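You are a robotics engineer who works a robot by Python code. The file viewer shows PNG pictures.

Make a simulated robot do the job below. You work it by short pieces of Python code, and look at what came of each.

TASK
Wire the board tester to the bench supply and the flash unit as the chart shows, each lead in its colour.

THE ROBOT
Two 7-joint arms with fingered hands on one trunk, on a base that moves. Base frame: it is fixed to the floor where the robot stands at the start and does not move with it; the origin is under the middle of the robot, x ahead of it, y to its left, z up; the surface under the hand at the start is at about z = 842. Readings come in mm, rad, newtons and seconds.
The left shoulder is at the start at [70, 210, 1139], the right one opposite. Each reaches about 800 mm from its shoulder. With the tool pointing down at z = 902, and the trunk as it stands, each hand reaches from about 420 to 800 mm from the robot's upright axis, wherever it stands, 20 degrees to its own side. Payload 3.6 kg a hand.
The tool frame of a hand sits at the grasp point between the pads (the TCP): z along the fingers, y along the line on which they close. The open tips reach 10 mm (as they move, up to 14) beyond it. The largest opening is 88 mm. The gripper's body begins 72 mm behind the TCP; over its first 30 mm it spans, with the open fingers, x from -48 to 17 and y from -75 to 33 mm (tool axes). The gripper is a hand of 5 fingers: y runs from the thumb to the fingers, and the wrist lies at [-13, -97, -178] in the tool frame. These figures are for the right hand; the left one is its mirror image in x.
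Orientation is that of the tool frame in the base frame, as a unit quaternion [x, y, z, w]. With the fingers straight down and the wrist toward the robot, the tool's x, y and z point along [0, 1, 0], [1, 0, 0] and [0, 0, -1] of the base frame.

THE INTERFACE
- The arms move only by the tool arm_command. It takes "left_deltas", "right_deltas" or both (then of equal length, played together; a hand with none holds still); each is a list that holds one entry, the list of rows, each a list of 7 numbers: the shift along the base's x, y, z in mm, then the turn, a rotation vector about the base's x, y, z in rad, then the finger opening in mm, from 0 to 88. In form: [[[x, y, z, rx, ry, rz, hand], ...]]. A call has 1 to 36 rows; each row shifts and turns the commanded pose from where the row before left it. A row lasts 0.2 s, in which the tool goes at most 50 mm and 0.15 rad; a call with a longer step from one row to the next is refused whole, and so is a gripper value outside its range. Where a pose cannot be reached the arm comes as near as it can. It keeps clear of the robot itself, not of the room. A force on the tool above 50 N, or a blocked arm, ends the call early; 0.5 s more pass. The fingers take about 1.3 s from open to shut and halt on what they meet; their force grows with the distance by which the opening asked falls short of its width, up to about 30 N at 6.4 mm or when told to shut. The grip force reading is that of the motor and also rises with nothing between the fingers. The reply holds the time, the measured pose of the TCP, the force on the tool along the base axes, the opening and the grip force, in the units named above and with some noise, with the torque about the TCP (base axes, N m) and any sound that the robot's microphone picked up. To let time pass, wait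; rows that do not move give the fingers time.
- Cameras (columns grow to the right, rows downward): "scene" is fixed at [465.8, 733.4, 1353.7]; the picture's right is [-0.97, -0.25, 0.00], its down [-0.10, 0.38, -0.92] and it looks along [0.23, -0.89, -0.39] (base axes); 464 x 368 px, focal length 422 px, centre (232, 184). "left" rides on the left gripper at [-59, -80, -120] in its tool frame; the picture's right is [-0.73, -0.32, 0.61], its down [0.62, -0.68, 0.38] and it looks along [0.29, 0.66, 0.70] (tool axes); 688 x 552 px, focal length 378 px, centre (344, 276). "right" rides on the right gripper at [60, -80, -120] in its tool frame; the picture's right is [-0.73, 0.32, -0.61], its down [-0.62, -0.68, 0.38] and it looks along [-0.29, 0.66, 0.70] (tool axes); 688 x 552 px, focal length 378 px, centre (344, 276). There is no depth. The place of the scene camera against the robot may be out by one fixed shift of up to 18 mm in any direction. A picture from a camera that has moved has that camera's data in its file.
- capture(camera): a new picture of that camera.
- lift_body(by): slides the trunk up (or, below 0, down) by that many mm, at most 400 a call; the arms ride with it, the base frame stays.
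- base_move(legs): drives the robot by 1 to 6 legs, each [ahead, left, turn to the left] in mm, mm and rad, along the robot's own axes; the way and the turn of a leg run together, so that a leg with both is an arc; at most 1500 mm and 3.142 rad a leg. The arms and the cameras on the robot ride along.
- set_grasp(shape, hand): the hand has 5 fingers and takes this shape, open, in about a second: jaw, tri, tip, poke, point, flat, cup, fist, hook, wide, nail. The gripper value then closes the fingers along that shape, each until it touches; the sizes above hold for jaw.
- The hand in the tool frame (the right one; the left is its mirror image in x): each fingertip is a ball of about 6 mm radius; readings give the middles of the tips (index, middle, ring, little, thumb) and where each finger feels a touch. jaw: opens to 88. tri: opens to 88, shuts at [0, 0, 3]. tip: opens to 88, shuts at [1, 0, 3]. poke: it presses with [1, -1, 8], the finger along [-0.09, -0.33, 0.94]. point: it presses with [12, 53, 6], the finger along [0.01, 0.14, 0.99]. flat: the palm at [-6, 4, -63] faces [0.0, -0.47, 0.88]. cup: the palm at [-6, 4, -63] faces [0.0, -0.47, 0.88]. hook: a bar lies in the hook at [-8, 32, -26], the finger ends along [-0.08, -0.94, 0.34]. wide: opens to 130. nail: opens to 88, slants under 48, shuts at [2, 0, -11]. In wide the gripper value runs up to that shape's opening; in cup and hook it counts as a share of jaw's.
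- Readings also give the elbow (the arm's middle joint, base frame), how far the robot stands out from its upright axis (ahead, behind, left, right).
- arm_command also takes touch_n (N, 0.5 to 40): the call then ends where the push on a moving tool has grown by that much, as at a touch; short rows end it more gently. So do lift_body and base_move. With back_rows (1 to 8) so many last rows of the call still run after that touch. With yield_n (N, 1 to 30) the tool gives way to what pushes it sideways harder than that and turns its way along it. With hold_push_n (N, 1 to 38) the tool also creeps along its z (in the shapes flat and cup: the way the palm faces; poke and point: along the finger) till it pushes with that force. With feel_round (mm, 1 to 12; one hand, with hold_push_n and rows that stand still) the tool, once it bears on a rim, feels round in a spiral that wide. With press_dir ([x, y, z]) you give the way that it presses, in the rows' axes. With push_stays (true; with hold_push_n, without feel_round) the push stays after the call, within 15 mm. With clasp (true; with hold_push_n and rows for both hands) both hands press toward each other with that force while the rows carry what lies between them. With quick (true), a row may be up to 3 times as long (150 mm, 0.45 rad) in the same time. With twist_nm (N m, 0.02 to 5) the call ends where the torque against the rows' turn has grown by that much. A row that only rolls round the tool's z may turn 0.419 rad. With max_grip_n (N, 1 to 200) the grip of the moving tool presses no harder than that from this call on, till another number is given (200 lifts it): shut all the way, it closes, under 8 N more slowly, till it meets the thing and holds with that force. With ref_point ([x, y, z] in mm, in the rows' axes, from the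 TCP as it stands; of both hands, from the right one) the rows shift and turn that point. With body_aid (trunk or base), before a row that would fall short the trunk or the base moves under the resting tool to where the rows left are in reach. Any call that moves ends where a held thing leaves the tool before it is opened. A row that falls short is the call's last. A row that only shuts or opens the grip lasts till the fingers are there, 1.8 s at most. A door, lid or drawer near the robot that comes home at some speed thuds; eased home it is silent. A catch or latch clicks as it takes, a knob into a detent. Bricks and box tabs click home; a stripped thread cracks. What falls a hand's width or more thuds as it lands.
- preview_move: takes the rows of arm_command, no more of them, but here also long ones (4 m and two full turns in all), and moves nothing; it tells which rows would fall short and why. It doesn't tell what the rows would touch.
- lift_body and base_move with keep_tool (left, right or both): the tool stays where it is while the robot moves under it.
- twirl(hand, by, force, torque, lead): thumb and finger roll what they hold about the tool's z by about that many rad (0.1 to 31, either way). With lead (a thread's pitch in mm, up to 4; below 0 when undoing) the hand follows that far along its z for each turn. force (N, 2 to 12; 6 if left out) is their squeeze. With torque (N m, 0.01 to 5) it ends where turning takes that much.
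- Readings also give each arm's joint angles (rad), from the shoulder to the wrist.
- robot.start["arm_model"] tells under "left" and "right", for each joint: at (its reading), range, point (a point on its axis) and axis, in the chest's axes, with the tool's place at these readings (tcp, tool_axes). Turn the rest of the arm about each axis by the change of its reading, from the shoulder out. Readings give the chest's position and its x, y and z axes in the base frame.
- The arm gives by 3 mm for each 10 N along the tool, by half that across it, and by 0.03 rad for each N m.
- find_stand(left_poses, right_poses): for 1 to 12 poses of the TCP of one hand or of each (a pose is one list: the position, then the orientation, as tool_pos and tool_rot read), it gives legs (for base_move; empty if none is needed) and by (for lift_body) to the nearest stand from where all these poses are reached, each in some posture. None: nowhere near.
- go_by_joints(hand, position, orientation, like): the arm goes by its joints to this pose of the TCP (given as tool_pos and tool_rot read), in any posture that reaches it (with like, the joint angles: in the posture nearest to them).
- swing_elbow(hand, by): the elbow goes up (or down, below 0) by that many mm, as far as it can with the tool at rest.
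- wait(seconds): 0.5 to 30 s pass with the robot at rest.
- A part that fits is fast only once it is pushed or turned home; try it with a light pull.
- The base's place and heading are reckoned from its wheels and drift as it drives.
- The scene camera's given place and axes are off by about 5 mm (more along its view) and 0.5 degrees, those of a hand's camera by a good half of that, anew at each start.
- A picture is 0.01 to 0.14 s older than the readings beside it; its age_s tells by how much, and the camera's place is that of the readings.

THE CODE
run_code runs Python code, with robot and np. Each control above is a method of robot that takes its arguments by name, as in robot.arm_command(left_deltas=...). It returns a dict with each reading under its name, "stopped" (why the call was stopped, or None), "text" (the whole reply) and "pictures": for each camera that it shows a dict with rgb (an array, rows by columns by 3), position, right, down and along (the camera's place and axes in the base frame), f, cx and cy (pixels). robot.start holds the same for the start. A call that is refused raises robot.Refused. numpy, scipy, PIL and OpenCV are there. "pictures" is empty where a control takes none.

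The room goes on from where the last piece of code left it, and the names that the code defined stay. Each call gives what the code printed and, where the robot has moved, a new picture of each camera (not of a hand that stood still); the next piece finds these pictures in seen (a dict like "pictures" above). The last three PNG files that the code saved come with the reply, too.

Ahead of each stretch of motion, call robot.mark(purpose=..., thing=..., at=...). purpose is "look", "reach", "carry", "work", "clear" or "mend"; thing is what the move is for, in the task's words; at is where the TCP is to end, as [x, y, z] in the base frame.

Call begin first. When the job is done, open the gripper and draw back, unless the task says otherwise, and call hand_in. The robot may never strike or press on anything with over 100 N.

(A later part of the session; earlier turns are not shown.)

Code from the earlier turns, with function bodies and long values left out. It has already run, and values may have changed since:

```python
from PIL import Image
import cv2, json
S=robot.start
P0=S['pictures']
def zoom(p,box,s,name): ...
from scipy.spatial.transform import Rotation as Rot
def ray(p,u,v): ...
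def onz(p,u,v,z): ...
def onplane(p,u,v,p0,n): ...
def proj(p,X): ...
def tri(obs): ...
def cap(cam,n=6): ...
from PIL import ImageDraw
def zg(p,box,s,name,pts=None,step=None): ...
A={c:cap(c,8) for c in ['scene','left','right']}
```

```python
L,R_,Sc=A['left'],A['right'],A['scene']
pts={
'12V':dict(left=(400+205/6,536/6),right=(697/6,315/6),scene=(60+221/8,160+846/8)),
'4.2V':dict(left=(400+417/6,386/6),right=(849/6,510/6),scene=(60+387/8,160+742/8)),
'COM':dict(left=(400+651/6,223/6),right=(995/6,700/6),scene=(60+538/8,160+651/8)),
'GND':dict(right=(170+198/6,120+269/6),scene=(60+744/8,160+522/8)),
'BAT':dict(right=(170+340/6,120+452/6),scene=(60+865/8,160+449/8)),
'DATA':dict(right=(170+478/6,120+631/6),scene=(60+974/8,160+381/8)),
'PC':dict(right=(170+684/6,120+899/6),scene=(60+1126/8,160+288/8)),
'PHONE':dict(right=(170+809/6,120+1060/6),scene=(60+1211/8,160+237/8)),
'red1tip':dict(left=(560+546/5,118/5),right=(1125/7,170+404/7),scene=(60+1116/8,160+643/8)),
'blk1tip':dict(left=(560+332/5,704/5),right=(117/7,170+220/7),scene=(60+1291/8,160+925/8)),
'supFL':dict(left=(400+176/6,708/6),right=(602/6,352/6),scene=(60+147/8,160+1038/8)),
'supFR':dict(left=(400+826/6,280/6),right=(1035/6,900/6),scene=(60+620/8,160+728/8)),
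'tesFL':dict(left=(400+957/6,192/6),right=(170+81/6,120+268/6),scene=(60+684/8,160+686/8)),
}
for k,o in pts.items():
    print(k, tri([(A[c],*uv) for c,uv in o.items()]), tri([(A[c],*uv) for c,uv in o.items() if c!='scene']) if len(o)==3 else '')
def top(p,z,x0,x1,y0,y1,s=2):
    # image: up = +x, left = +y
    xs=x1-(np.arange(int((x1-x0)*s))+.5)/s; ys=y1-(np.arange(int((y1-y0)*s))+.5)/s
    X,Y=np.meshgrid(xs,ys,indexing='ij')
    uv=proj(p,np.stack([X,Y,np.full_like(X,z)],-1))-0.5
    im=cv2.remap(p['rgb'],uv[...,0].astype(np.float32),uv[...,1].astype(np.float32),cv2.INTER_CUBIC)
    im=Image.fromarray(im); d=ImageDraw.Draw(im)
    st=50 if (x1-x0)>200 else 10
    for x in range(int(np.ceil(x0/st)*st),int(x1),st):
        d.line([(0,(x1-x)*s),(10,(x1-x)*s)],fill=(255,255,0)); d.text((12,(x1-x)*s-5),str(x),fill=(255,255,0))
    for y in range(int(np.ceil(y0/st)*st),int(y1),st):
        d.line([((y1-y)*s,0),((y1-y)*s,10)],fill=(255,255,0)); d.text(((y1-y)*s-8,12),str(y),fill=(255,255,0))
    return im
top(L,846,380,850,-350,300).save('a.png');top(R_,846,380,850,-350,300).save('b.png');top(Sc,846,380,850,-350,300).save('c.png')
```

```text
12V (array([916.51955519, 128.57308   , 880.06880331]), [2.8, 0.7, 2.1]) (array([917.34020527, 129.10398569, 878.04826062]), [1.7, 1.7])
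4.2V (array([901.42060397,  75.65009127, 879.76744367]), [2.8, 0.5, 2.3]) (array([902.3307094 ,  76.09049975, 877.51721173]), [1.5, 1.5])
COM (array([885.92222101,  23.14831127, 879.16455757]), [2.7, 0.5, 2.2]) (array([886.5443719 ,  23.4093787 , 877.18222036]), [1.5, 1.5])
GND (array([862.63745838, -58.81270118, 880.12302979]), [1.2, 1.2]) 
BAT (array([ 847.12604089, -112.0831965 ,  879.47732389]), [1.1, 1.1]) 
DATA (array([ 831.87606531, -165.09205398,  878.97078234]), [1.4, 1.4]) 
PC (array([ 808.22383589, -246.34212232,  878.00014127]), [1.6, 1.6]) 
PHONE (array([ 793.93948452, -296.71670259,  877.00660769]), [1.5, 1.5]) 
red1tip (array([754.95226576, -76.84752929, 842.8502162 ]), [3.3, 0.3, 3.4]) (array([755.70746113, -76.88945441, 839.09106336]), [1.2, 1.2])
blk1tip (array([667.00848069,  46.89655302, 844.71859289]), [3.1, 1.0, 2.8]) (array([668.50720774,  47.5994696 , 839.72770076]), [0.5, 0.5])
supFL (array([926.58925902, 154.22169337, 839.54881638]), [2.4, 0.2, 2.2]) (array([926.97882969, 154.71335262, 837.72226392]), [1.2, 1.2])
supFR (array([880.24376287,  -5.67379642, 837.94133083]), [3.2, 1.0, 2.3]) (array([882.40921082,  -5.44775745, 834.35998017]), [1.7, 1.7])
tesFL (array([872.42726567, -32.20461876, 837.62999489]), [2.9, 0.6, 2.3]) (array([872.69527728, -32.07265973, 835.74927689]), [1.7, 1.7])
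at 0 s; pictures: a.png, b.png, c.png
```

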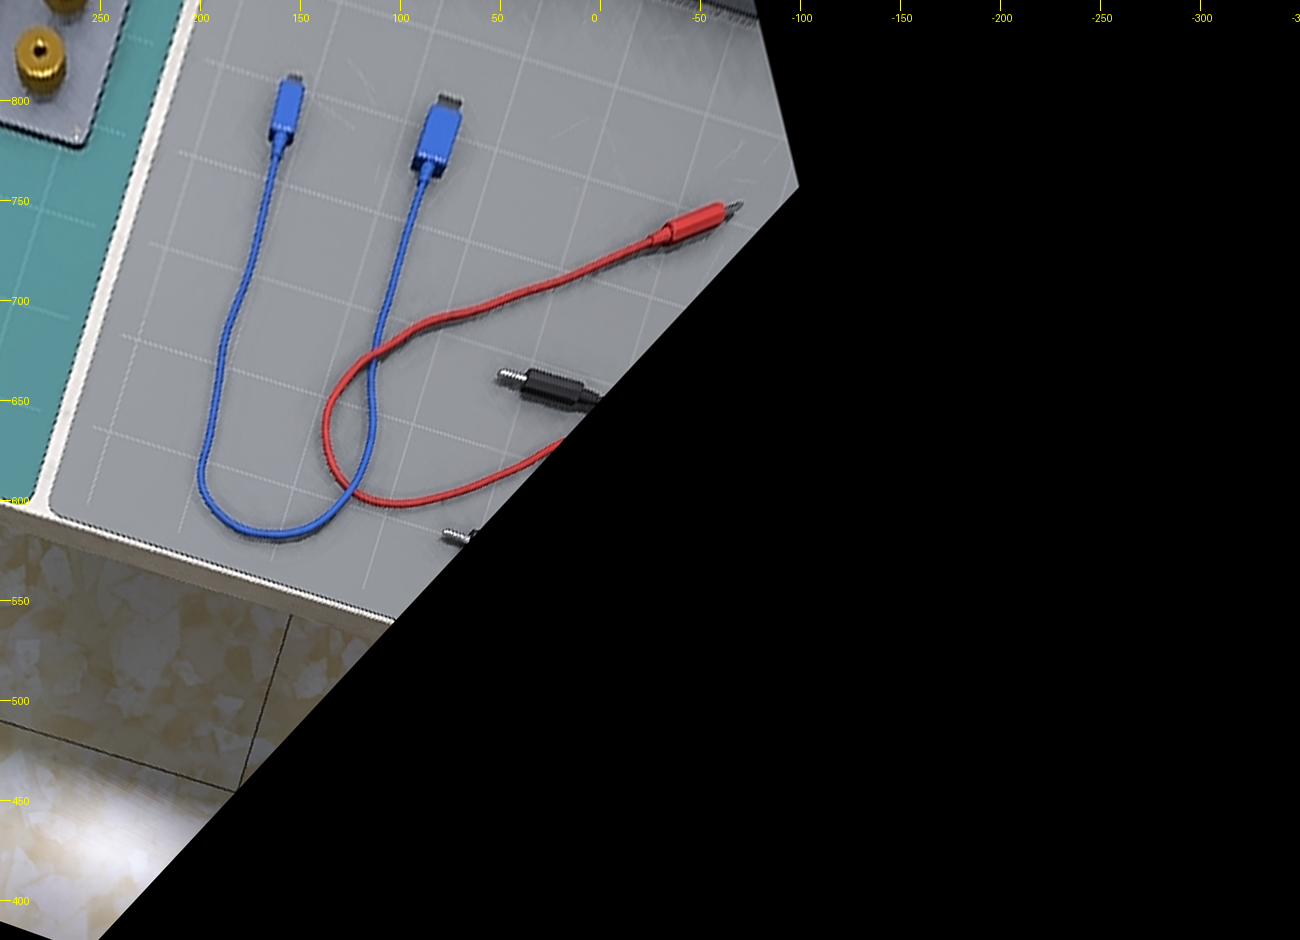

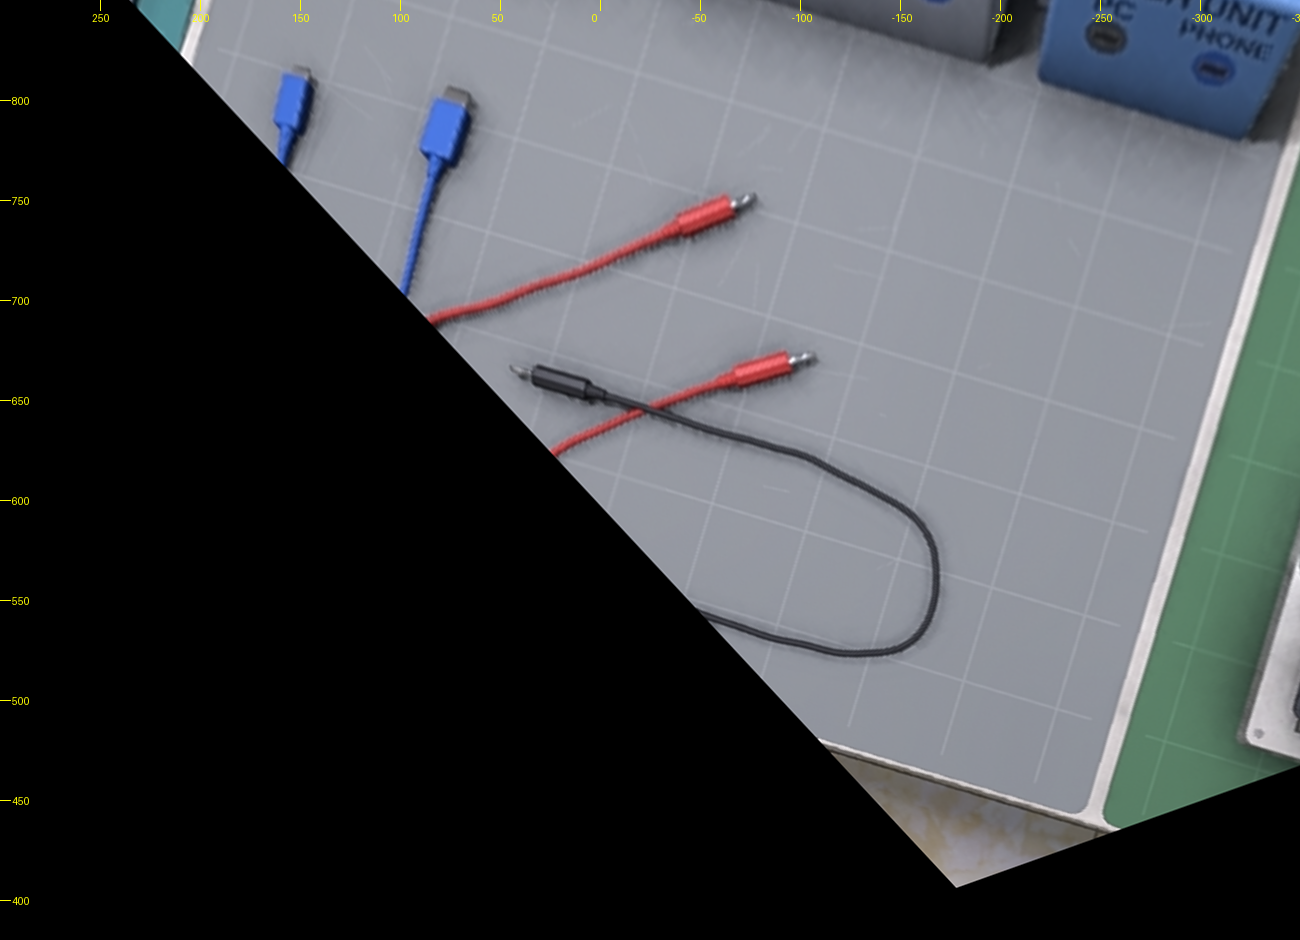

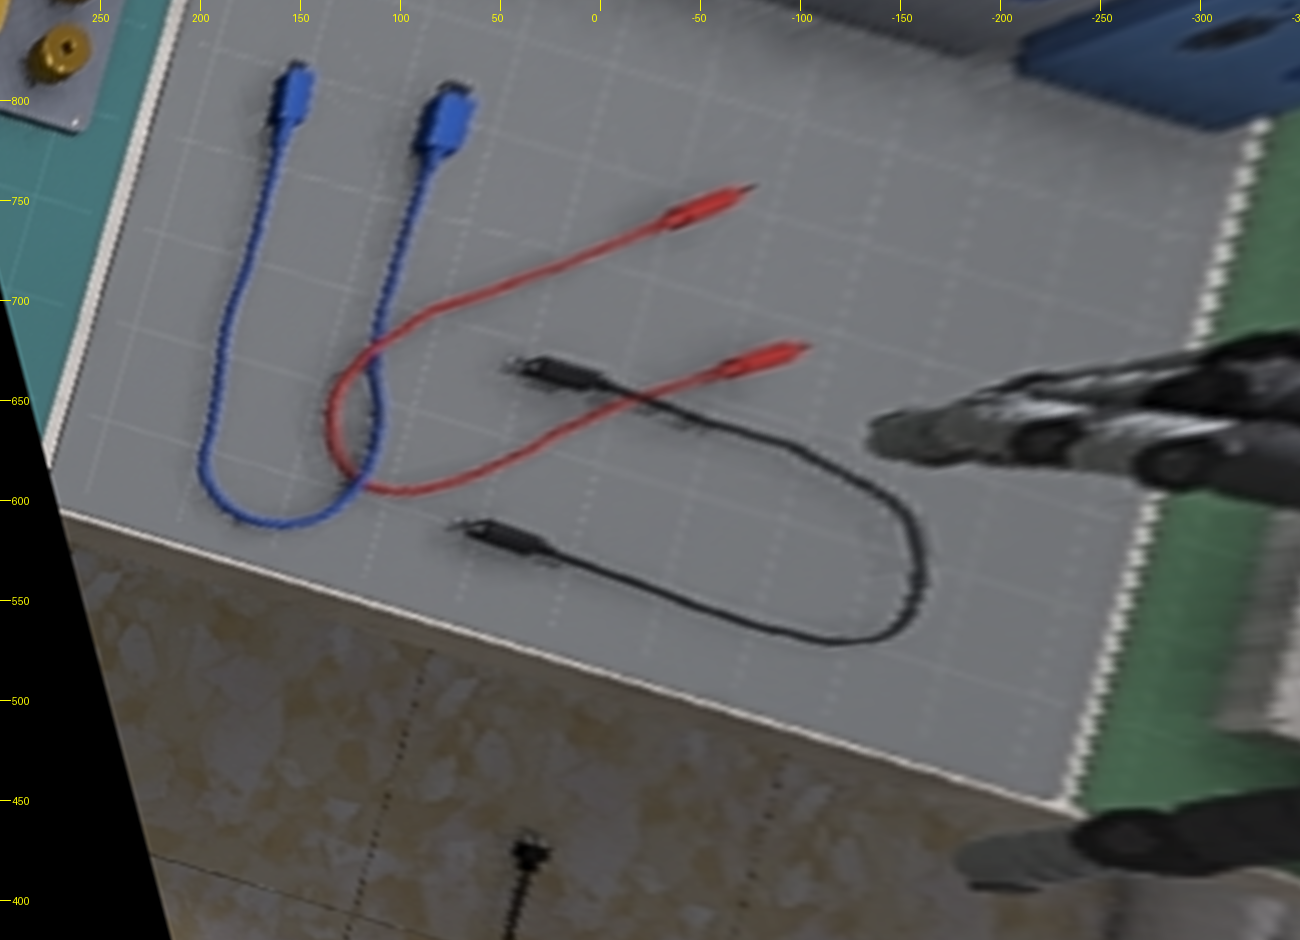

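```python
from scipy.optimize import least_squares
AM=S['arm_model']
def rod(a,t):
    K=np.array([[0,-a[2],a[1]],[a[2],0,-a[0]],[-a[1],a[0],0]]);return np.eye(3)+np.sin(t)*K+(1-np.cos(t))*K@K
MD={h:dict(at=np.array(m['at']),rg=np.array(m['range']),pt=np.array(m['point']),ax=np.array(m['axis'])/np.linalg.norm(m['axis'],axis=1)[:,None],tcp=np.array(m['tcp']),R=np.array(m['tool_axes']).T) for h,m in AM.items()}
def fk(h,q,full=False):
    m=MD[h];R=np.eye(3);t=np.zeros(3);P=[];Ax=[]
    for i in range(7):
        P.append(R@m['pt'][i]+t);Ax.append(R@m['ax'][i])
        Ri=rod(m['ax'][i],q[i]-m['at'][i]); t=t+R@(m['pt'][i]-Ri@m['pt'][i]); R=R@Ri
    if full: return R@m['tcp']+t,R@m['R'],np.array(P),np.array(Ax)
    return R@m['tcp']+t,R@m['R']
def ik(h,p,R,q0,it=60):
    m=MD[h];q=np.array(q0,float);lo,hi=m['rg'][:,0]+.03,m['rg'][:,1]-.03;mid=(lo+hi)/2;rng=(hi-lo)/2
    for k in range(it):
        x,Rx,P,Ax=fk(h,q,True)
        e=np.r_[(p-x)/300,Rot.from_matrix(R@Rx.T).as_rotvec()]
        J=np.r_[np.cross(Ax,x-P).T/300,Ax.T]
        Ji=J.T@np.linalg.inv(J@J.T+1e-3*np.eye(6))
        u=(q-mid)/rng
        dq=Ji@e+(np.eye(7)-Ji@J)@(-0.3*u**5/rng)*(k<it-10)
        n=np.abs(dq).max()
        if n>.3:dq*=.3/n
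        q=np.clip(q+dq,lo,hi)
    x,Rx=fk(h,q)
    err=np.linalg.norm(p-x)+300*np.linalg.norm(Rot.from_matrix(R@Rx.T).as_rotvec())
    return q,err
Z=np.array([0,0,1.])
def dirv(a): return np.array([np.cos(a),np.sin(a),0])
def Rgrip(h,yaw,t):
    # plug along yaw, index side forward, fingers tilted forward by t
    p=dirv(yaw); z=-Z*np.cos(t)+p*np.sin(t); x=p*np.cos(t)+Z*np.sin(t)
    if h=='left': x=-x
    return np.stack([x,np.cross(z,x),z],1)
YN=np.radians(-16.1); nv=dirv(YN); lv=dirv(YN+np.pi/2)
def NL(n,l,z): return nv*n+lv*l+Z*z
def toNL(X): return np.array([X@nv,X@lv,X[2]])
rad=np.radians
tasks={'r1':(727,156,848,-52),'r2':(662,108,848,-58),'k1':(629,202,848,91),'k2':(539,207,848,91),'bA':(734,293,848,0),'bs':(726,369,848,0),
'4.2':(830,322,880,0),'COM':(830,268,880,0),'GND':(830,182,880,0),'BAT':(830,127,880,0),'DATA':(830,72,880,0),'PH':(830,-65,880,0)}
seeds={'left':[MD['left']['at'],[1.0,0.6,-0.5,1.2,0,0,0],[1.3,1.0,-1.2,1.3,1.5,-.8,-1],[1.3,1.0,-1.2,1.3,-1.5,.8,1]],
       'right':[MD['right']['at'],[1.0,0.6,0.5,1.2,0,0,0],[1.3,1.0,1.2,1.3,-1.5,-.8,1],[1.3,1.0,1.2,1.3,1.5,.8,-1]]}
def test(h,key,nb,lb,hd,zc,t):
    n,l,z,a=tasks[key]
    Rb=rod(Z,YN+rad(hd)); pb=NL(nb,lb,zc)
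    p=Rb.T@(NL(n,l,z)-pb); R=Rb.T@Rgrip(h,YN+rad(a),rad(t))
    best=None
    for s in seeds[h]:
        q,e=ik(h,p,R,s,40)
        mg=np.min(np.minimum(q-MD[h]['rg'][:,0],MD[h]['rg'][:,1]-q))
        if e<3 and (best is None or mg>best[1]): best=(q,mg)
    return best
import time;t0=time.time()
for lb in [-150,0,150,300,450]:
  for zc in [1139,1250]:
    out=[]
    for h,keys in [('left',['r1','r2','bA','bs','4.2','BAT','DATA','PH']),('right',['k1','k2','COM','GND'])]:
        for k in keys:
            b=test(h,k,200,lb,0,zc,30); out.append(f"{k}:{'--' if b is None else round(b[1],2)}")
    print(lb,zc,' '.join(out))
print(time.time()-t0)
```

```text
-150 1139 r1:0.51 r2:0.25 bA:0.17 bs:0.24 4.2:0.26 BAT:0.15 DATA:0.11 PH:0.08 k1:-- k2:-- COM:-- GND:--
-150 1250 r1:0.71 r2:0.51 bA:0.19 bs:0.36 4.2:0.41 BAT:0.19 DATA:0.17 PH:0.08 k1:-- k2:-- COM:-- GND:--
0 1139 r1:0.19 r2:0.06 bA:0.03 bs:0.07 4.2:0.16 BAT:0.11 DATA:0.07 PH:-- k1:0.05 k2:0.03 COM:-- GND:--
0 1250 r1:0.34 r2:0.33 bA:0.13 bs:0.12 4.2:0.22 BAT:0.12 DATA:0.07 PH:-- k1:0.27 k2:0.25 COM:-- GND:--
150 1139 r1:0.07 r2:0.03 bA:0.03 bs:0.03 4.2:0.1 BAT:-- DATA:-- PH:-- k1:-- k2:-- COM:-- GND:--
150 1250 r1:0.25 r2:0.24 bA:0.03 bs:0.09 4.2:0.14 BAT:-- DATA:-- PH:-- k1:0.37 k2:0.38 COM:-- GND:--
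300 1139 r1:0.08 r2:0.03 bA:0.03 bs:0.06 4.2:0.03 BAT:-- DATA:-- PH:-- k1:0.23 k2:-- COM:-- GND:--
300 1250 r1:0.13 r2:0.11 bA:-- bs:0.06 4.2:-- BAT:-- DATA:-- PH:-- k1:0.42 k2:0.26 COM:-- GND:--
450 1139 r1:-- r2:-- bA:-- bs:-- 4.2:-- BAT:-- DATA:-- PH:-- k1:0.35 k2:0.09 COM:-- GND:0.04
450 1250 r1:-- r2:-- bA:-- bs:-- 4.2:-- BAT:-- DATA:-- PH:-- k1:0.54 k2:0.37 COM:0.07 GND:0.14
14.266856670379639
at 0 s; pictures: none, as the robot has not moved
```

```python
for uv in [(346,292),(400,303),(435,315),(440,330),(462,340),(445,300)]: print('scene floor',onz(Sc,*uv,0).round(), toNL(onz(Sc,*uv,0)).round())
for uv in [(455,402),(420,440),(415,510),(380,550),(255,420),(255,540)]: print('left floor',onz(L,*uv,0).round(), toNL(onz(L,*uv,0)).round())
zg(A['scene'],(264,170,464,368),5,'a.png')
zg(A['left'],(200,280,688,552),3,'b.png')
t0=time.time()
for hd in [20,40]:
 for lb in [-300,-200,-100,0]:
  for zc in [1250]:
    out=[]
    for h,keys in [('left',['r1','r2','bA','bs','4.2','BAT','DATA','PH','k1','k2'])]:
        for k in keys:
            b=test(h,k,230,lb,hd,zc,30); out.append(f"{k}:{'--' if b is None else round(b[1],2)}")
    print(hd,lb,zc,' '.join(out))
print(time.time()-t0)
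```

```text
scene floor [  350. -1129.     0.] [ 649. -988.    0.]
scene floor [   91. -1107.     0.] [  394. -1039.     0.]
scene floor [  -61. -1056.     0.] [  234. -1032.     0.]
scene floor [ -65. -954.    0.] [ 202. -935.    0.]
scene floor [-147. -911.    0.] [ 111. -916.    0.]
scene floor [ -129. -1188.     0.] [  206. -1177.     0.]
left floor [822. 586.   0.] [627. 791.   0.]
left floor [781. 756.   0.] [541. 943.   0.]
left floor [615. 872.   0.] [ 349. 1009.    0.]
left floor [ 568. 1042.    0.] [ 256. 1159.    0.]
left floor [1247. 1470.    0.] [ 790. 1758.    0.]
left floor [ 797. 1586.    0.] [ 326. 1745.    0.]
20 -300 1250 r1:0.93 r2:0.9 bA:0.58 bs:0.47 4.2:-- BAT:0.42 DATA:0.33 PH:0.18 k1:-- k2:--
20 -200 1250 r1:0.83 r2:0.71 bA:0.3 bs:0.5 4.2:0.5 BAT:0.27 DATA:0.22 PH:0.04 k1:-- k2:--
20 -100 1250 r1:0.58 r2:0.49 bA:0.25 bs:0.32 4.2:0.41 BAT:0.17 DATA:0.12 PH:-- k1:-- k2:--
20 0 1250 r1:0.37 r2:0.34 bA:0.17 bs:0.22 4.2:0.27 BAT:-- DATA:-- PH:-- k1:-- k2:0.03
40 -300 1250 r1:0.63 r2:0.86 bA:-- bs:-- 4.2:-- BAT:-- DATA:-- PH:-- k1:-- k2:--
40 -200 1250 r1:0.65 r2:0.82 bA:0.45 bs:-- 4.2:-- BAT:-- DATA:-- PH:-- k1:-- k2:--
40 -100 1250 r1:0.56 r2:0.6 bA:0.25 bs:0.4 4.2:-- BAT:-- DATA:-- PH:-- k1:-- k2:--
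40 0 1250 r1:0.39 r2:0.42 bA:0.11 bs:0.19 4.2:-- BAT:-- DATA:-- PH:-- k1:-- k2:--
10.137561321258545
at 0 s; pictures: a.png, b.png
```

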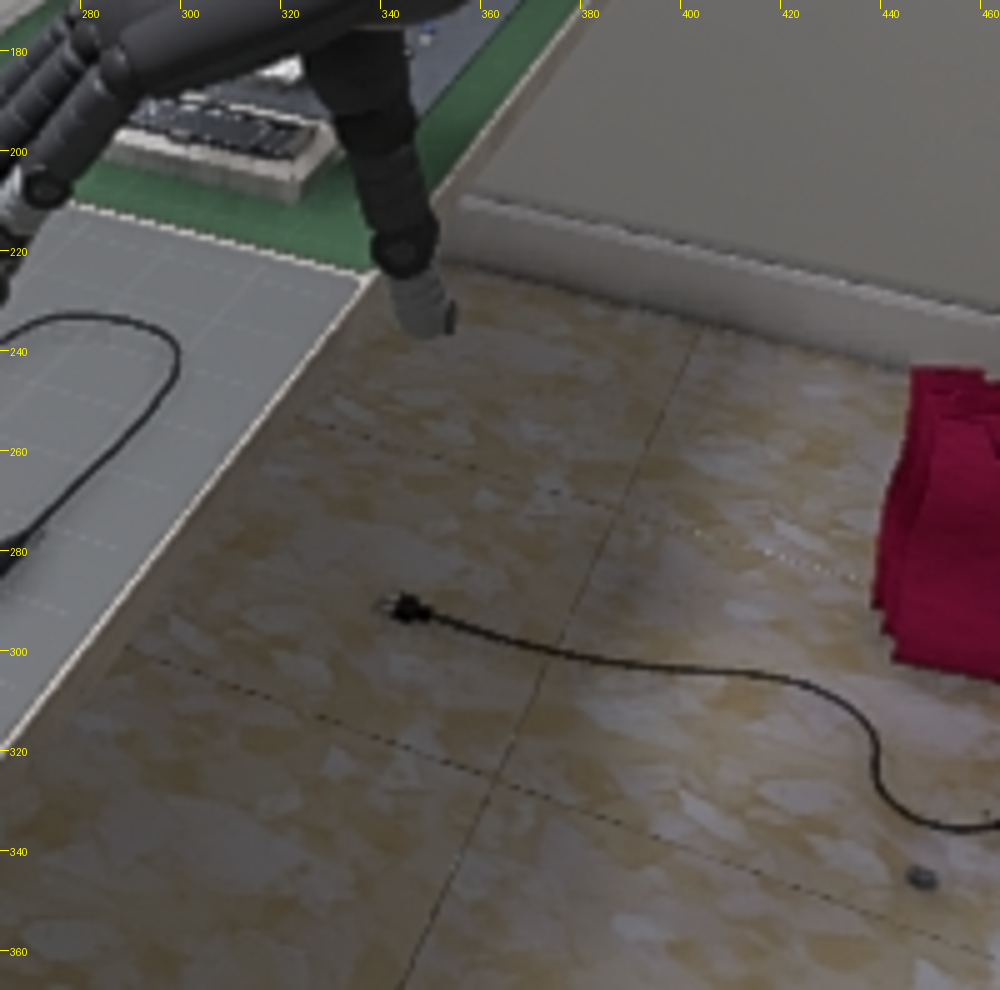

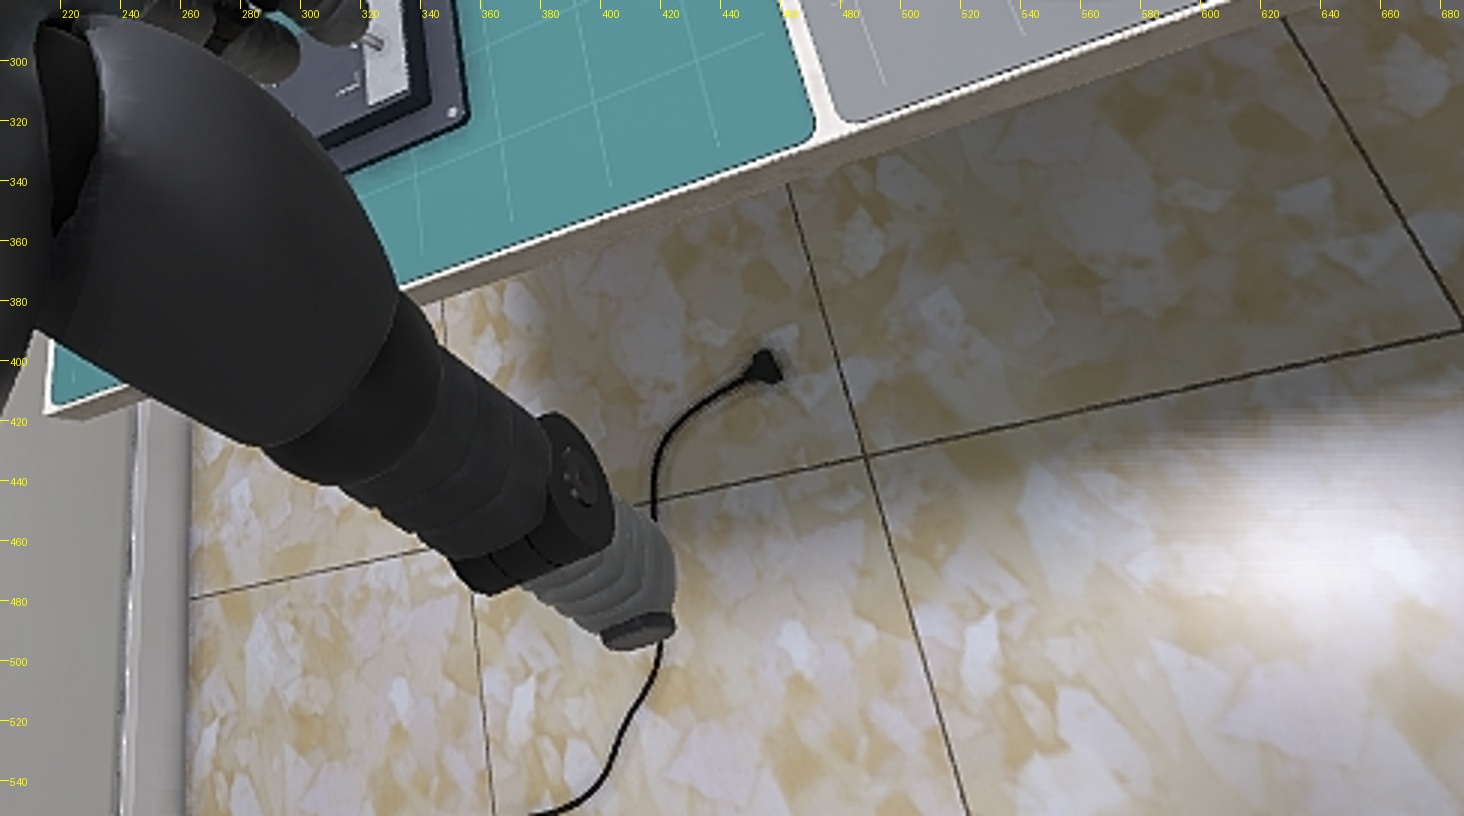

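```python
def pose7(h,key,t):
    n,l,z,a=tasks[key]; return list(map(float,np.r_[NL(n,l,z),Rot.from_matrix(Rgrip(h,YN+rad(a),rad(t))).as_quat()]))
for t in [20,30]:
    r=robot.find_stand(left_poses=[pose7('left',k,t) for k in ['r1','r2','bA','bs','4.2','BAT','DATA','PH']]);print({k:v for k,v in r.items() if k!='pictures'})
r=robot.find_stand(right_poses=[pose7('right',k,30) for k in ['k1','k2','COM','GND']]);print({k:v for k,v in r.items() if k!='pictures'})
t0=time.time()
for nb in [230,270]:
 for hd in [0,12]:
  for lb in [-320,-250]:
   for zc in [1200,1280]:
    out=[]
    for k in ['r2','bA','4.2','DATA','PH']:
        b=test('left',k,nb,lb,hd,zc,30); out.append(f"{k}:{'--' if b is None else round(b[1],2)}")
    print(nb,hd,lb,zc,' '.join(out), None if b is None else b[0].round(2))
print(time.time()-t0)
```

```text
{'stopped': None, 'text': 'legs: [[225.0, -225.0, 0.0], [0.0, 0.0, -0.262]]\nby: 0.0', 'legs': [[225.0, -225.0, 0.0], [0.0, 0.0, -0.262]], 'by': 0.0}
{'stopped': None, 'text': 'legs: [[225.0, -300.0, 0.0]]\nby: 0.0', 'legs': [[225.0, -300.0, 0.0]], 'by': 0.0}
{'stopped': None, 'text': 'legs: [[375.0, 150.0, 0.0]]\nby: 100.0', 'legs': [[375.0, 150.0, 0.0]], 'by': 100.0}
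230 0 -320 1200 r2:0.62 bA:0.55 4.2:0.69 DATA:0.18 PH:0.12 [ 1.74  0.41 -2.45  1.55 -2.1   1.26  0.  ]
230 0 -320 1280 r2:0.84 bA:0.57 4.2:0.18 DATA:0.28 PH:0.17 [ 1.48  0.39 -2.34  1.35 -2.25  1.24  0.01]
230 0 -250 1200 r2:0.45 bA:0.38 4.2:0.48 DATA:0.15 PH:0.08 [ 1.76  0.19 -2.48  1.48 -1.94  1.27  0.07]
230 0 -250 1280 r2:0.67 bA:0.38 4.2:0.64 DATA:0.2 PH:0.15 [ 1.49  0.18 -2.4   1.27 -2.1   1.27  0.06]
230 12 -320 1200 r2:0.72 bA:0.53 4.2:-- DATA:0.26 PH:0.18 [ 1.65  0.13 -2.34  1.3  -2.06  1.24 -0.16]
230 12 -320 1280 r2:0.94 bA:0.68 4.2:-- DATA:0.35 PH:0.2 [ 1.39  0.11 -2.25  1.07 -2.24  1.21 -0.19]
230 12 -250 1200 r2:0.56 bA:0.34 4.2:0.55 DATA:0.21 PH:0.13 [ 1.65 -0.05 -2.36  1.21 -1.95  1.28 -0.12]
230 12 -250 1280 r2:0.78 bA:0.47 4.2:0.35 DATA:0.26 PH:0.14 [ 1.37 -0.07 -2.26  0.97 -2.16  1.27 -0.17]
270 0 -320 1200 r2:0.53 bA:0.52 4.2:0.64 DATA:0.18 PH:0.03 [ 0.32 -0.34  0.15  1.73 -0.95 -1.38  1.47]
270 0 -320 1280 r2:0.69 bA:0.57 4.2:0.75 DATA:0.21 PH:0.12 [ 0.25 -0.2   0.05  1.54 -0.86 -1.29  1.73]
270 0 -250 1200 r2:0.35 bA:0.33 4.2:0.44 DATA:0.12 PH:0.03 [ 1.82  0.19 -2.54  1.66 -1.95  1.28  0.22]
270 0 -250 1280 r2:0.58 bA:0.38 4.2:0.54 DATA:0.15 PH:0.07 [ 0.25 -0.3  -0.04  1.47 -0.99 -1.34  1.84]
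270 12 -320 1200 r2:0.61 bA:0.51 4.2:0.63 DATA:0.21 PH:0.13 [ 1.74  0.15 -2.43  1.51 -2.06  1.24  0.01]
270 12 -320 1280 r2:0.83 bA:0.58 4.2:0.16 DATA:0.28 PH:0.17 [ 1.48  0.15 -2.36  1.31 -2.23  1.24 -0.  ]
270 12 -250 1200 r2:0.44 bA:0.31 4.2:0.43 DATA:0.19 PH:0.13 [ 1.74 -0.04 -2.43  1.44 -1.93  1.27  0.05]
270 12 -250 1280 r2:0.67 bA:0.43 4.2:0.58 DATA:0.21 PH:0.13 [ 1.47 -0.04 -2.38  1.23 -2.11  1.29  0.03]
11.680039882659912
at 0 s; pictures: scene
```

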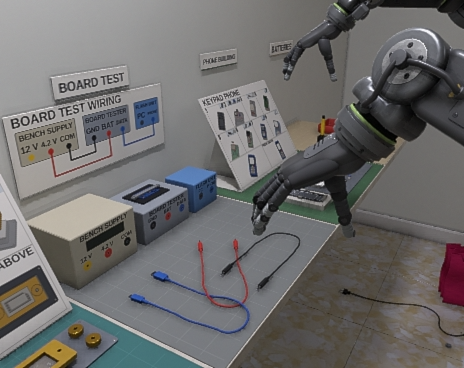

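```python
rng_=np.random.default_rng(0)
def ik0(h,p,R,q0,it=40):
    m=MD[h];q=np.array(q0,float);lo,hi=m['rg'][:,0],m['rg'][:,1]
    for k in range(it):
        x,Rx,P,Ax=fk(h,q,True)
        e=np.r_[(p-x)/300,Rot.from_matrix(R@Rx.T).as_rotvec()]
        if np.linalg.norm(e)<1e-3: break
        J=np.r_[np.cross(Ax,x-P).T/300,Ax.T]
        dq=J.T@np.linalg.solve(J@J.T+1e-3*np.eye(6),e)
        n=np.abs(dq).max()
        if n>.4:dq*=.4/n
        q=np.clip(q+dq,lo,hi)
    return q,np.linalg.norm(e)
def fam(h,key,nb,lb,hd,zc,t,N=70):
    n,l,z,a=tasks[key]
    Rb=rod(Z,YN+rad(hd)); pb=NL(nb,lb,zc)
    p=Rb.T@(NL(n,l,z)-pb); R=Rb.T@Rgrip(h,YN+rad(a),rad(t))
    res=[]
    for i in range(N):
        q,e=ik0(h,p,R,rng_.uniform(MD[h]['rg'][:,0]*.8,MD[h]['rg'][:,1]*.8))
        if e<2e-3:
            el=fk(h,q,True)[2][3]; res.append(np.r_[q,el])
    res=np.array(sorted(res,key=lambda r:(r[5]>0,r[9])))
    return res
np.set_printoptions(suppress=True,precision=2,linewidth=150)
for k in ['r1','4.2','DATA','PH']:
    r=fam('left',k,260,-290,10,1230,30); print(k); print(r[::max(1,len(r)//12)])
```

```text
r1
[[   0.22    0.09    0.53    1.63    0.44   -1.21    0.1   159.2   252.04 -290.6 ]
 [   0.13    0.28    0.34    1.63    0.56   -1.1     0.31  133.33  303.98 -285.39]
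 [   0.32   -0.05    0.7     1.63    0.34   -1.28   -0.07  185.28  213.84 -284.17]
 [   0.4    -0.14    0.83    1.63    0.26   -1.32   -0.2   206.84  188.81 -273.48]
 [   0.57   -0.26    1.07    1.63    0.11   -1.36   -0.42  244.33  156.31 -246.03]
 [   0.75    1.21   -1.3     1.63    0.55   -0.4     1.67  164.36  487.3   -91.78]
 [   1.      1.22   -1.62    1.63    0.43   -0.36    1.89  177.84  488.24  -71.57]
 [   1.16    1.21   -1.83    1.63    0.34   -0.34    2.05  187.01  487.39  -59.11]
 [   1.22    1.21   -1.91    1.63    0.3    -0.33    2.11  190.66  486.78  -54.33]
 [   1.64    1.08   -2.51    1.63   -0.19   -0.32    2.84  229.32  471.64  -10.86]
 [   0.2     0.12    0.5     1.63   -2.68    1.19   -3.    154.25  260.77 -290.72]
 [   0.09    0.43    0.2     1.63   -2.51    1.01   -2.67  120.43  343.14 -272.18]
 [   1.32   -0.27    2.03    1.63    2.75    1.25    1.95  357.07  152.22  -87.23]
 [   1.16    1.21   -1.83    1.63   -2.8     0.34   -1.1   186.88  487.4   -59.33]]
4.2
[[   0.74    0.28    0.32    0.86   -0.37   -0.91    1.26  286.    304.63 -194.83]
 [   0.72    0.4     0.07    0.86   -0.2    -0.94    1.4   276.03  329.94 -191.79]
 [   0.8     0.18    0.57    0.86   -0.54   -0.85    1.12  298.66  280.35 -190.49]
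 [   0.73    0.52   -0.21    0.85   -0.02   -0.95    1.56  268.96  356.18 -180.82]
 [   0.74    0.54   -0.27    0.86    0.02   -0.95    1.59  267.76  361.45 -177.8 ]
 [   0.94    0.04    1.02    0.86   -0.83   -0.72    0.88  323.6   246.44 -166.68]
 [   1.02   -0.      1.22    0.86   -0.96   -0.64    0.79  334.74  237.09 -150.22]
 [   1.13    0.8    -1.47    0.86    0.63   -0.82    2.11  280.02  410.69  -96.22]
 [   1.43    0.75   -2.18    0.86    0.95   -0.65    2.35  303.56  401.03  -50.25]
 [   0.73    0.34    0.19    0.85    2.86    0.93   -1.81  280.32  318.48 -193.9 ]
 [   0.82    0.15    0.66    0.86    2.55    0.83   -2.07  303.34  272.72 -187.4 ]
 [   0.84    0.69   -0.72    0.85   -2.86    0.93   -1.33  266.91  391.22 -148.53]
 [   0.84    0.69   -0.72    0.85   -2.86    0.93   -1.33  266.91  391.23 -148.52]
 [   1.23   -0.02    1.71    0.85    1.86    0.44   -2.54  356.22  231.8  -104.49]
 [   1.18    0.81   -1.59    0.85   -2.46    0.79   -0.99  283.34  410.78  -88.37]
 [   1.43    0.06    2.19    0.86    1.43    0.22   -2.59  367.03  250.59  -58.42]]
DATA
[[   0.43   -0.05   -0.04    1.45   -0.63   -1.33    1.6   223.45  193.17 -264.67]
 [   0.44    0.02   -0.12    1.45   -0.56   -1.37    1.66  224.81  211.49 -264.38]
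 [   0.45   -0.22    0.17    1.45   -0.78   -1.21    1.45  223.51  146.91 -257.6 ]
 [   0.46   -0.29    0.26    1.45   -0.84   -1.16    1.4   225.05  128.5  -251.45]
 [   0.48   -0.34    0.32    1.45   -0.88   -1.12    1.36  226.59  116.84 -246.4 ]
 [   0.48   -0.35    0.33    1.45   -0.89   -1.11    1.35  226.96  114.38 -245.22]
 [   0.5    -0.4     0.41    1.45   -0.94   -1.07    1.31  229.47  100.67 -237.75]
 [   0.5    -0.4     0.41    1.45   -0.94   -1.07    1.31  229.48  100.67 -237.75]
 [   0.5    -0.4     0.41    1.45   -0.94   -1.07    1.31  229.48  100.67 -237.75]
 [   0.5    -0.4     0.41    1.45   -0.94   -1.07    1.31  229.48  100.67 -237.75]
 [   1.25    0.63   -1.75    1.45    0.53   -1.39    2.7   316.99  367.88  -86.86]
 [   1.28    0.63   -1.79    1.45    0.55   -1.38    2.72  319.32  366.9   -81.78]
 [   0.5    -0.4     0.41    1.45    2.2     1.07   -1.83  229.55  100.67 -237.7 ]
 [   1.2     0.64   -1.66    1.45   -2.65    1.41   -0.48  312.13  369.17  -97.61]
 [   1.39    0.6    -1.97    1.45   -2.5     1.32   -0.33  330.11  360.03  -57.2 ]
 [   1.45    0.57   -2.07    1.45   -2.45    1.29   -0.29  335.37  354.78  -45.14]
 [   1.71    0.36   -2.57    1.45   -2.18    1.04   -0.04  360.78  302.1    18.15]]
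PH
[[   0.39   -0.3    -0.18    1.41   -0.89   -1.41    1.76  206.68  115.11 -257.53]
 [   0.39   -0.3    -0.18    1.41   -0.89   -1.41    1.75  206.66  115.03 -257.51]
 [   0.39   -0.3    -0.18    1.41   -0.89   -1.41    1.75  206.59  114.81 -257.47]
 [   0.38   -0.4    -0.06    1.41   -1.     -1.33    1.69  199.87   88.53 -249.87]
 [   0.38   -0.4    -0.06    1.41   -1.     -1.33    1.69  199.87   88.53 -249.87]
 [   0.38   -0.4    -0.06    1.41   -1.     -1.33    1.69  199.87   88.53 -249.87]
 [   0.38   -0.4    -0.06    1.41   -1.     -1.33    1.69  199.87   88.53 -249.87]
 [   0.38   -0.4    -0.06    1.41   -1.     -1.33    1.69  199.87   88.52 -249.87]
 [   0.38   -0.4    -0.06    1.41   -1.     -1.33    1.69  199.87   88.52 -249.87]
 [   0.38   -0.4    -0.06    1.41   -1.     -1.33    1.69  199.87   88.52 -249.87]
 [   0.38   -0.4    -0.06    1.41   -1.     -1.33    1.69  199.87   88.52 -249.87]
 [   0.38   -0.4    -0.06    1.41   -1.     -1.33    1.69  199.87   88.52 -249.87]
 [   0.38   -0.4    -0.06    1.41   -1.     -1.33    1.69  199.87   88.52 -249.87]
 [   0.4    -0.3    -0.18    1.41    2.25    1.41   -1.39  206.72  114.98 -257.45]
 [   0.38   -0.4    -0.06    1.41    2.14    1.33   -1.45  199.95   88.53 -249.83]
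 [   1.51    0.22   -2.18    1.41   -2.25    1.41   -0.08  370.21  254.61  -34.26]
 [   1.51    0.22   -2.18    1.41   -2.25    1.41   -0.08  370.27  254.41  -33.97]]
at 0 s; pictures: none, as the robot has not moved
```

```python
def marg(h,key,nb,lb,hd,zc,t,seed):
    n,l,z,a=tasks[key]
    Rb=rod(Z,YN+rad(hd)); pb=NL(nb,lb,zc)
    p=Rb.T@(NL(n,l,z)-pb); R=Rb.T@Rgrip(h,YN+rad(a),rad(t))
    q,e=ik(h,p,R,seed,40)
    lo=MD[h]['rg'][:,0].copy(); lo[3]=.45
    return (np.min(np.minimum(q-lo,MD[h]['rg'][:,1]-q)) if e<3 else -e/100),q
sd=[0.45,0,0.17,1.45,-0.6,-1.1,1.3]
res=[]
for nb in [250,290]:
 for hd in [-5,5,16]:
  for lb in [-400,-350,-300]:
   for zc in [1220,1280,1340]:
    ms=[marg('left',k,nb,lb,hd,zc,30,sd)[0] for k in ['4.2','DATA','PH']]
    res.append((min(ms),nb,hd,lb,zc,np.round(ms,2)))
for r in sorted(res,key=lambda r:-r[0])[:14]: print(r)
```

```text
(np.float64(0.20770238148317155), 290, -5, -300, 1340, array([0.36, 0.35, 0.21]))
(np.float64(0.16283579400442716), 290, -5, -350, 1280, array([0.36, 0.29, 0.16]))
(np.float64(0.14320085654397224), 290, 5, -350, 1280, array([0.14, 0.28, 0.15]))
(np.float64(0.1425522915131583), 250, -5, -300, 1280, array([0.4 , 0.27, 0.14]))
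(np.float64(0.13737796351450676), 290, 5, -300, 1340, array([0.14, 0.35, 0.2 ]))
(np.float64(0.1256704523767862), 250, 5, -300, 1280, array([0.15, 0.26, 0.13]))
(np.float64(0.1205445661924569), 290, -5, -400, 1220, array([0.22, 0.23, 0.12]))
(np.float64(0.1199977213651493), 290, -5, -300, 1280, array([0.53, 0.24, 0.12]))
(np.float64(0.10895163222661441), 250, -5, -350, 1220, array([0.33, 0.24, 0.11]))
(np.float64(0.10775930704620262), 290, 5, -300, 1280, array([0.49, 0.23, 0.11]))
(np.float64(0.0937145682800089), 290, 16, -300, 1280, array([0.17, 0.23, 0.09]))
(np.float64(0.07961571753390806), 290, -5, -350, 1220, array([0.46, 0.19, 0.08]))
(np.float64(0.06536764165308262), 250, -5, -300, 1220, array([0.43, 0.19, 0.07]))
(np.float64(0.06520737596460568), 290, 5, -350, 1220, array([0.43, 0.18, 0.07]))
at 0 s; pictures: none, as the robot has not moved
```

```python
def leg_to(cur,xy,hd):
    th=hd-cur[2]; c,s=np.cos(cur[2]),np.sin(cur[2])
    d=np.array([[c,s],[-s,c]])@(np.array(xy[:2])-np.array(cur[:2]))
    V=np.eye(2) if abs(th)<1e-6 else np.array([[np.sin(th),-(1-np.cos(th))],[1-np.cos(th),np.sin(th)]])/th
    b=np.linalg.solve(V,d); return [float(b[0]),float(b[1]),float(th)]
lg=leg_to(S['robot x, y, heading'],NL(280,-310,0),YN+rad(-3));print(lg)
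robot.mark(purpose='reach',thing='red lead',at=list(map(float,NL(727,156,848))))
r=robot.base_move(legs=[lg]);print(r['text'])
if r['stopped'] is None:
    r=robot.lift_body(by=170)
    r=robot.set_grasp(shape='tip',hand='left');print(r['text'])
last=r
```

```text
[243.7086319579677, -339.90810118111574, -0.33535788713091697]
time_s: 3.2
left_tool_pos: [739.8, -239.6, 1117.2]
left_tool_rot: [0.812, 0.583, -0.001, 0.0]
left_ft_force: [-0.5, -0.1, 0.2]
left_wrist_torque: [0.0, -0.02, -0.02]
left_opening: 87.7
left_grip_force: 0.0
left_shape: jaw
left_fingertips: [[-5.3, 48.9, 1.4], [9.5, 50.6, 3.0], [23.2, 49.5, -0.1], [35.9, 47.1, -16.1], [0.8, -49.4, 0.9]]
left_joint angles: [2.107, 1.234, -1.66, 2.021, 1.454, -1.414, 0.798]
left_elbow: [514.7, 43.7, 1202.3]
right_tool_pos: [616.9, -728.5, 1213.4]
right_tool_rot: [0.812, 0.583, -0.001, 0.0]
right_ft_force: [0.7, 0.1, 0.3]
right_wrist_torque: [-0.02, -0.02, -0.02]
right_opening: 87.7
right_grip_force: 0.0
right_shape: jaw
right_fingertips: [[5.1, 49.6, 2.8], [-8.5, 50.5, 4.1], [-22.8, 50.0, 0.1], [-36.6, 48.7, -16.1], [0.1, -49.7, 0.3]]
right_joint angles: [-0.386, 2.475, 0.745, 1.698, 1.972, -1.089, 0.754]
right_elbow: [237.4, -784.1, 1365.7]
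trunk travel left (down, up): [-675.0, 265.0]
robot x, y, heading: [186.0, -359.9, -0.325]
stands out: [592.0, 267.0, 558.0, 462.0]
chest position: [186.7, -359.9, 1138.8]
chest axes: [[0.9473, -0.3204, -0.002], [0.3204, 0.9473, -0.0006], [0.0021, 0.0, 1.0]]
time_s: 6.9
left_tool_pos: [739.7, -239.6, 1286.3]
left_tool_rot: [0.812, 0.583, -0.001, 0.0]
left_ft_force: [0.6, -0.2, -0.7]
left_wrist_torque: [-0.01, 0.02, -0.01]
left_opening: 85.5
left_grip_force: 0.0
left_shape: tip
left_fingertips: [[-0.2, 47.5, 2.0], [7.2, -2.8, -36.1], [22.0, -6.6, -42.9], [31.2, -7.0, -46.0], [0.8, -49.4, 0.9]]
left_joint angles: [2.115, 1.232, -1.665, 2.018, 1.457, -1.415, 0.796]
left_elbow: [514.1, 42.4, 1372.3]
right_tool_pos: [618.8, -729.5, 1383.5]
right_tool_rot: [0.812, 0.583, -0.001, 0.0]
right_ft_force: [-0.6, 0.9, 0.3]
right_wrist_torque: [-0.01, -0.01, 0.0]
right_opening: 87.7
right_grip_force: 0.0
right_shape: jaw
right_fingertips: [[5.1, 49.6, 2.8], [-8.5, 50.5, 4.1], [-22.8, 50.0, 0.1], [-36.6, 48.7, -16.1], [0.1, -49.7, 0.3]]
right_joint angles: [-0.386, 2.475, 0.747, 1.695, 1.974, -1.093, 0.752]
right_elbow: [235.8, -785.0, 1535.3]
trunk travel left (down, up): [-845.0, 95.0]
robot x, y, heading: [186.0, -359.9, -0.325]
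stands out: [592.0, 267.0, 558.0, 463.0]
chest position: [188.5, -360.2, 1306.2]
chest axes: [[0.9473, -0.3203, -0.0023], [0.3203, 0.9473, -0.0005], [0.0023, -0.0003, 1.0]]
at 7 s; pictures: scene, right, left
```

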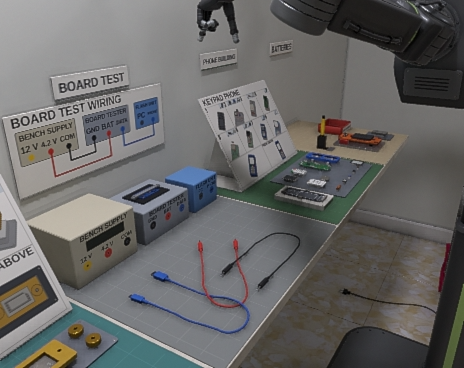

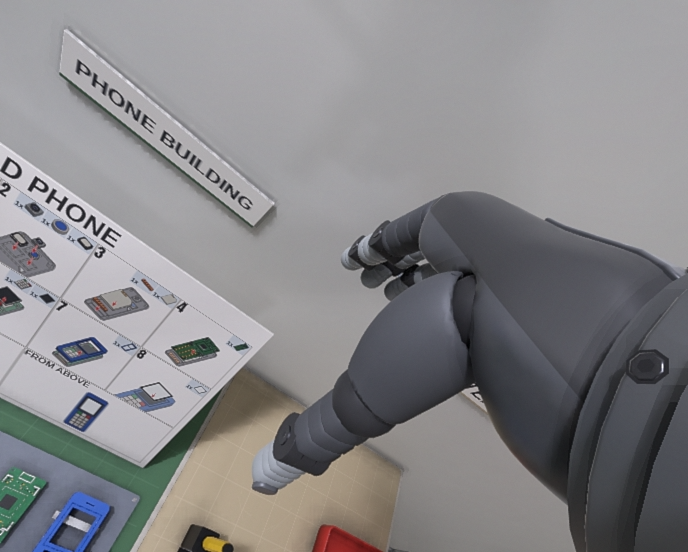

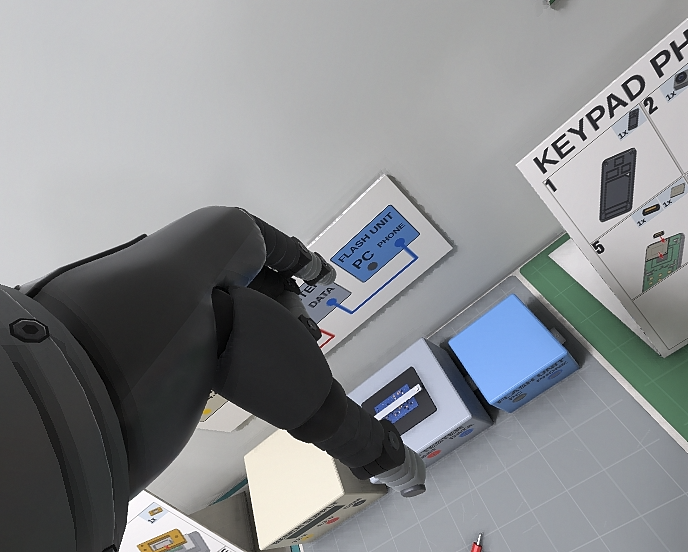

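```python
LOG=[]   # pictures with tool pose
def state(): 
    return robot.capture(camera='scene')
def snap(h,n=6,tag=''):
    rs=[robot.capture(camera=h) for i in range(n)]
    ps=[r['pictures'][h] for r in rs]
    p=dict(ps[-1]); p['rgb']=np.mean([q['rgb'].astype(float) for q in ps],0).round().astype(np.uint8)
    for k in ['position','right','down','along']: p[k]=np.mean([q[k] for q in ps],0)
    p['keys']=list(rs[-1].keys()); p['h']=h; p['tag']=tag
    src=rs if h+'_tool_pos' in rs[-1] else [last]
    p['tp']=np.mean([r[h+'_tool_pos'] for r in src],0); p['tR']=Rot.from_quat([r[h+'_tool_rot'] for r in src]).mean().as_matrix()
    p['tips']=np.array(src[-1][h+'_fingertips'])
    LOG.append(p); return p
p=snap('left',tag='stance1');print(p['keys'],p['tp'],p['position'])
def chest(r): return np.array(r['chest position']),np.array(r['chest axes']).T
T=rad(35)
def sol(h,pos,R,seed,r=None):
    c,Rc=chest(r or last); return ik(h,Rc.T@(pos-c),Rc.T@R,seed,80)
yaw=rad(-68); pr1=np.array([744,-53,846.])
pos=pr1-dirv(yaw)*40+Z*80; Rg=Rgrip('left',yaw,T)
q,e=sol('left',pos,Rg,[0.2,0.1,0.4,1.6,0.5,-1.1,0.2]);print(q,e)
q0=np.array(last['left_joint angles']);c,Rc=chest(last)
for s in np.linspace(0,1,9):
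    x,Rx,P,_=fk('left',q0+(q-q0)*s,True); print(toNL(c+Rc@x),toNL(c+Rc@P[3]),toNL(c+Rc@P[5]))
print('wall',toNL(tri([(A['right'],470/3*0+ 496,166),(A['scene'],165,143)])[0]))
```

```text
['stopped', 'text', 'taken', 'pictures'] [ 739.7 -239.6 1286.3] [ 646.  -270.2 1408. ]
[-0.42  0.6   0.58  1.71  1.05 -0.81  0.42] 2.9306013588715416e-13
[ 776.05  -23.92 1287.59] [ 482.25  187.07 1370.88] [ 679.75   -7.06 1465.45]
[ 801.75  -67.7  1271.47] [ 515.2   174.64 1345.52] [ 703.46  -26.5  1444.18]
[ 821.7  -105.91 1250.56] [ 538.69  162.09 1304.32] [ 724.76  -35.22 1414.25]
[ 838.25 -127.85 1225.35] [ 546.35  150.11 1251.51] [ 742.35  -29.07 1374.46]
[ 852.9  -124.37 1191.78] [ 533.71  139.14 1193.64] [ 752.7    -5.93 1322.62]
[ 861.34  -89.6  1143.01] [ 498.92  129.28 1138.72] [ 748.61   34.   1257.92]
[ 850.86  -22.35 1075.39] [ 443.17  120.29 1095.31] [ 720.01   87.96 1184.45]
[803.48  73.08 995.85] [ 370.87  111.59 1071.41] [ 657.75  150.82 1113.77]
[704.84 186.88 925.96] [ 289.49  102.3  1073.31] [ 559.23  215.42 1064.43]
wall [1020.86  -68.72 1070.48]
at 7 s; pictures: none, as the robot has not moved
```

```python
def fl(a): return [float(x) for x in a]
def quat(R): return fl(Rot.from_matrix(R).as_quat())
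def brief(r,h):
    print('stopped',r['stopped'],'| pos',r[h+'_tool_pos'],'NL',toNL(np.array(r[h+'_tool_pos'])),'F',r[h+'_ft_force'],'T',r[h+'_wrist_torque'],'open',r[h+'_opening'],'grip',r[h+'_grip_force'],'\n  q',r[h+'_joint angles'],'elbow',r[h+'_elbow'],'tips',r[h+'_fingertips'][0],r[h+'_fingertips'][4])
    known=('time_s','left_','right_','trunk','robot x','stands','chest')
    for ln in r['text'].split('\n'):
        if not ln.startswith(known) or 'touch' in ln or 'mean' in ln: print('  >>',ln)
robot.mark(purpose='reach',thing='red lead, first plug',at=fl(pr1))
last=robot.go_by_joints(hand='left',position=fl(pos),orientation=quat(Rg),like=[-0.15,0.35,0.5,1.71,0.8,-1.0,0.3])
brief(last,'left')
CMD={'left':[pos.copy(),Rg.copy(),85.5]}
p1=snap('left',tag='above r1')
zg(p1,(0,0,688,552),2,'a.png')
```

```text
stopped None | pos [729.1, -15.1, 926.2] NL [704.69 187.68 926.2 ] F [0.2, -0.2, 0.0] T [-0.02, -0.02, 0.04] open 85.5 grip 0.0 
  q [-0.281, 0.44, 0.689, 1.702, 0.965, -0.984, 0.271] elbow [314.4, -26.1, 1045.0] tips [-0.2, 47.5, 2.0] [0.8, -49.4, 0.9]
at 11 s; pictures: scene, left, a.png
```

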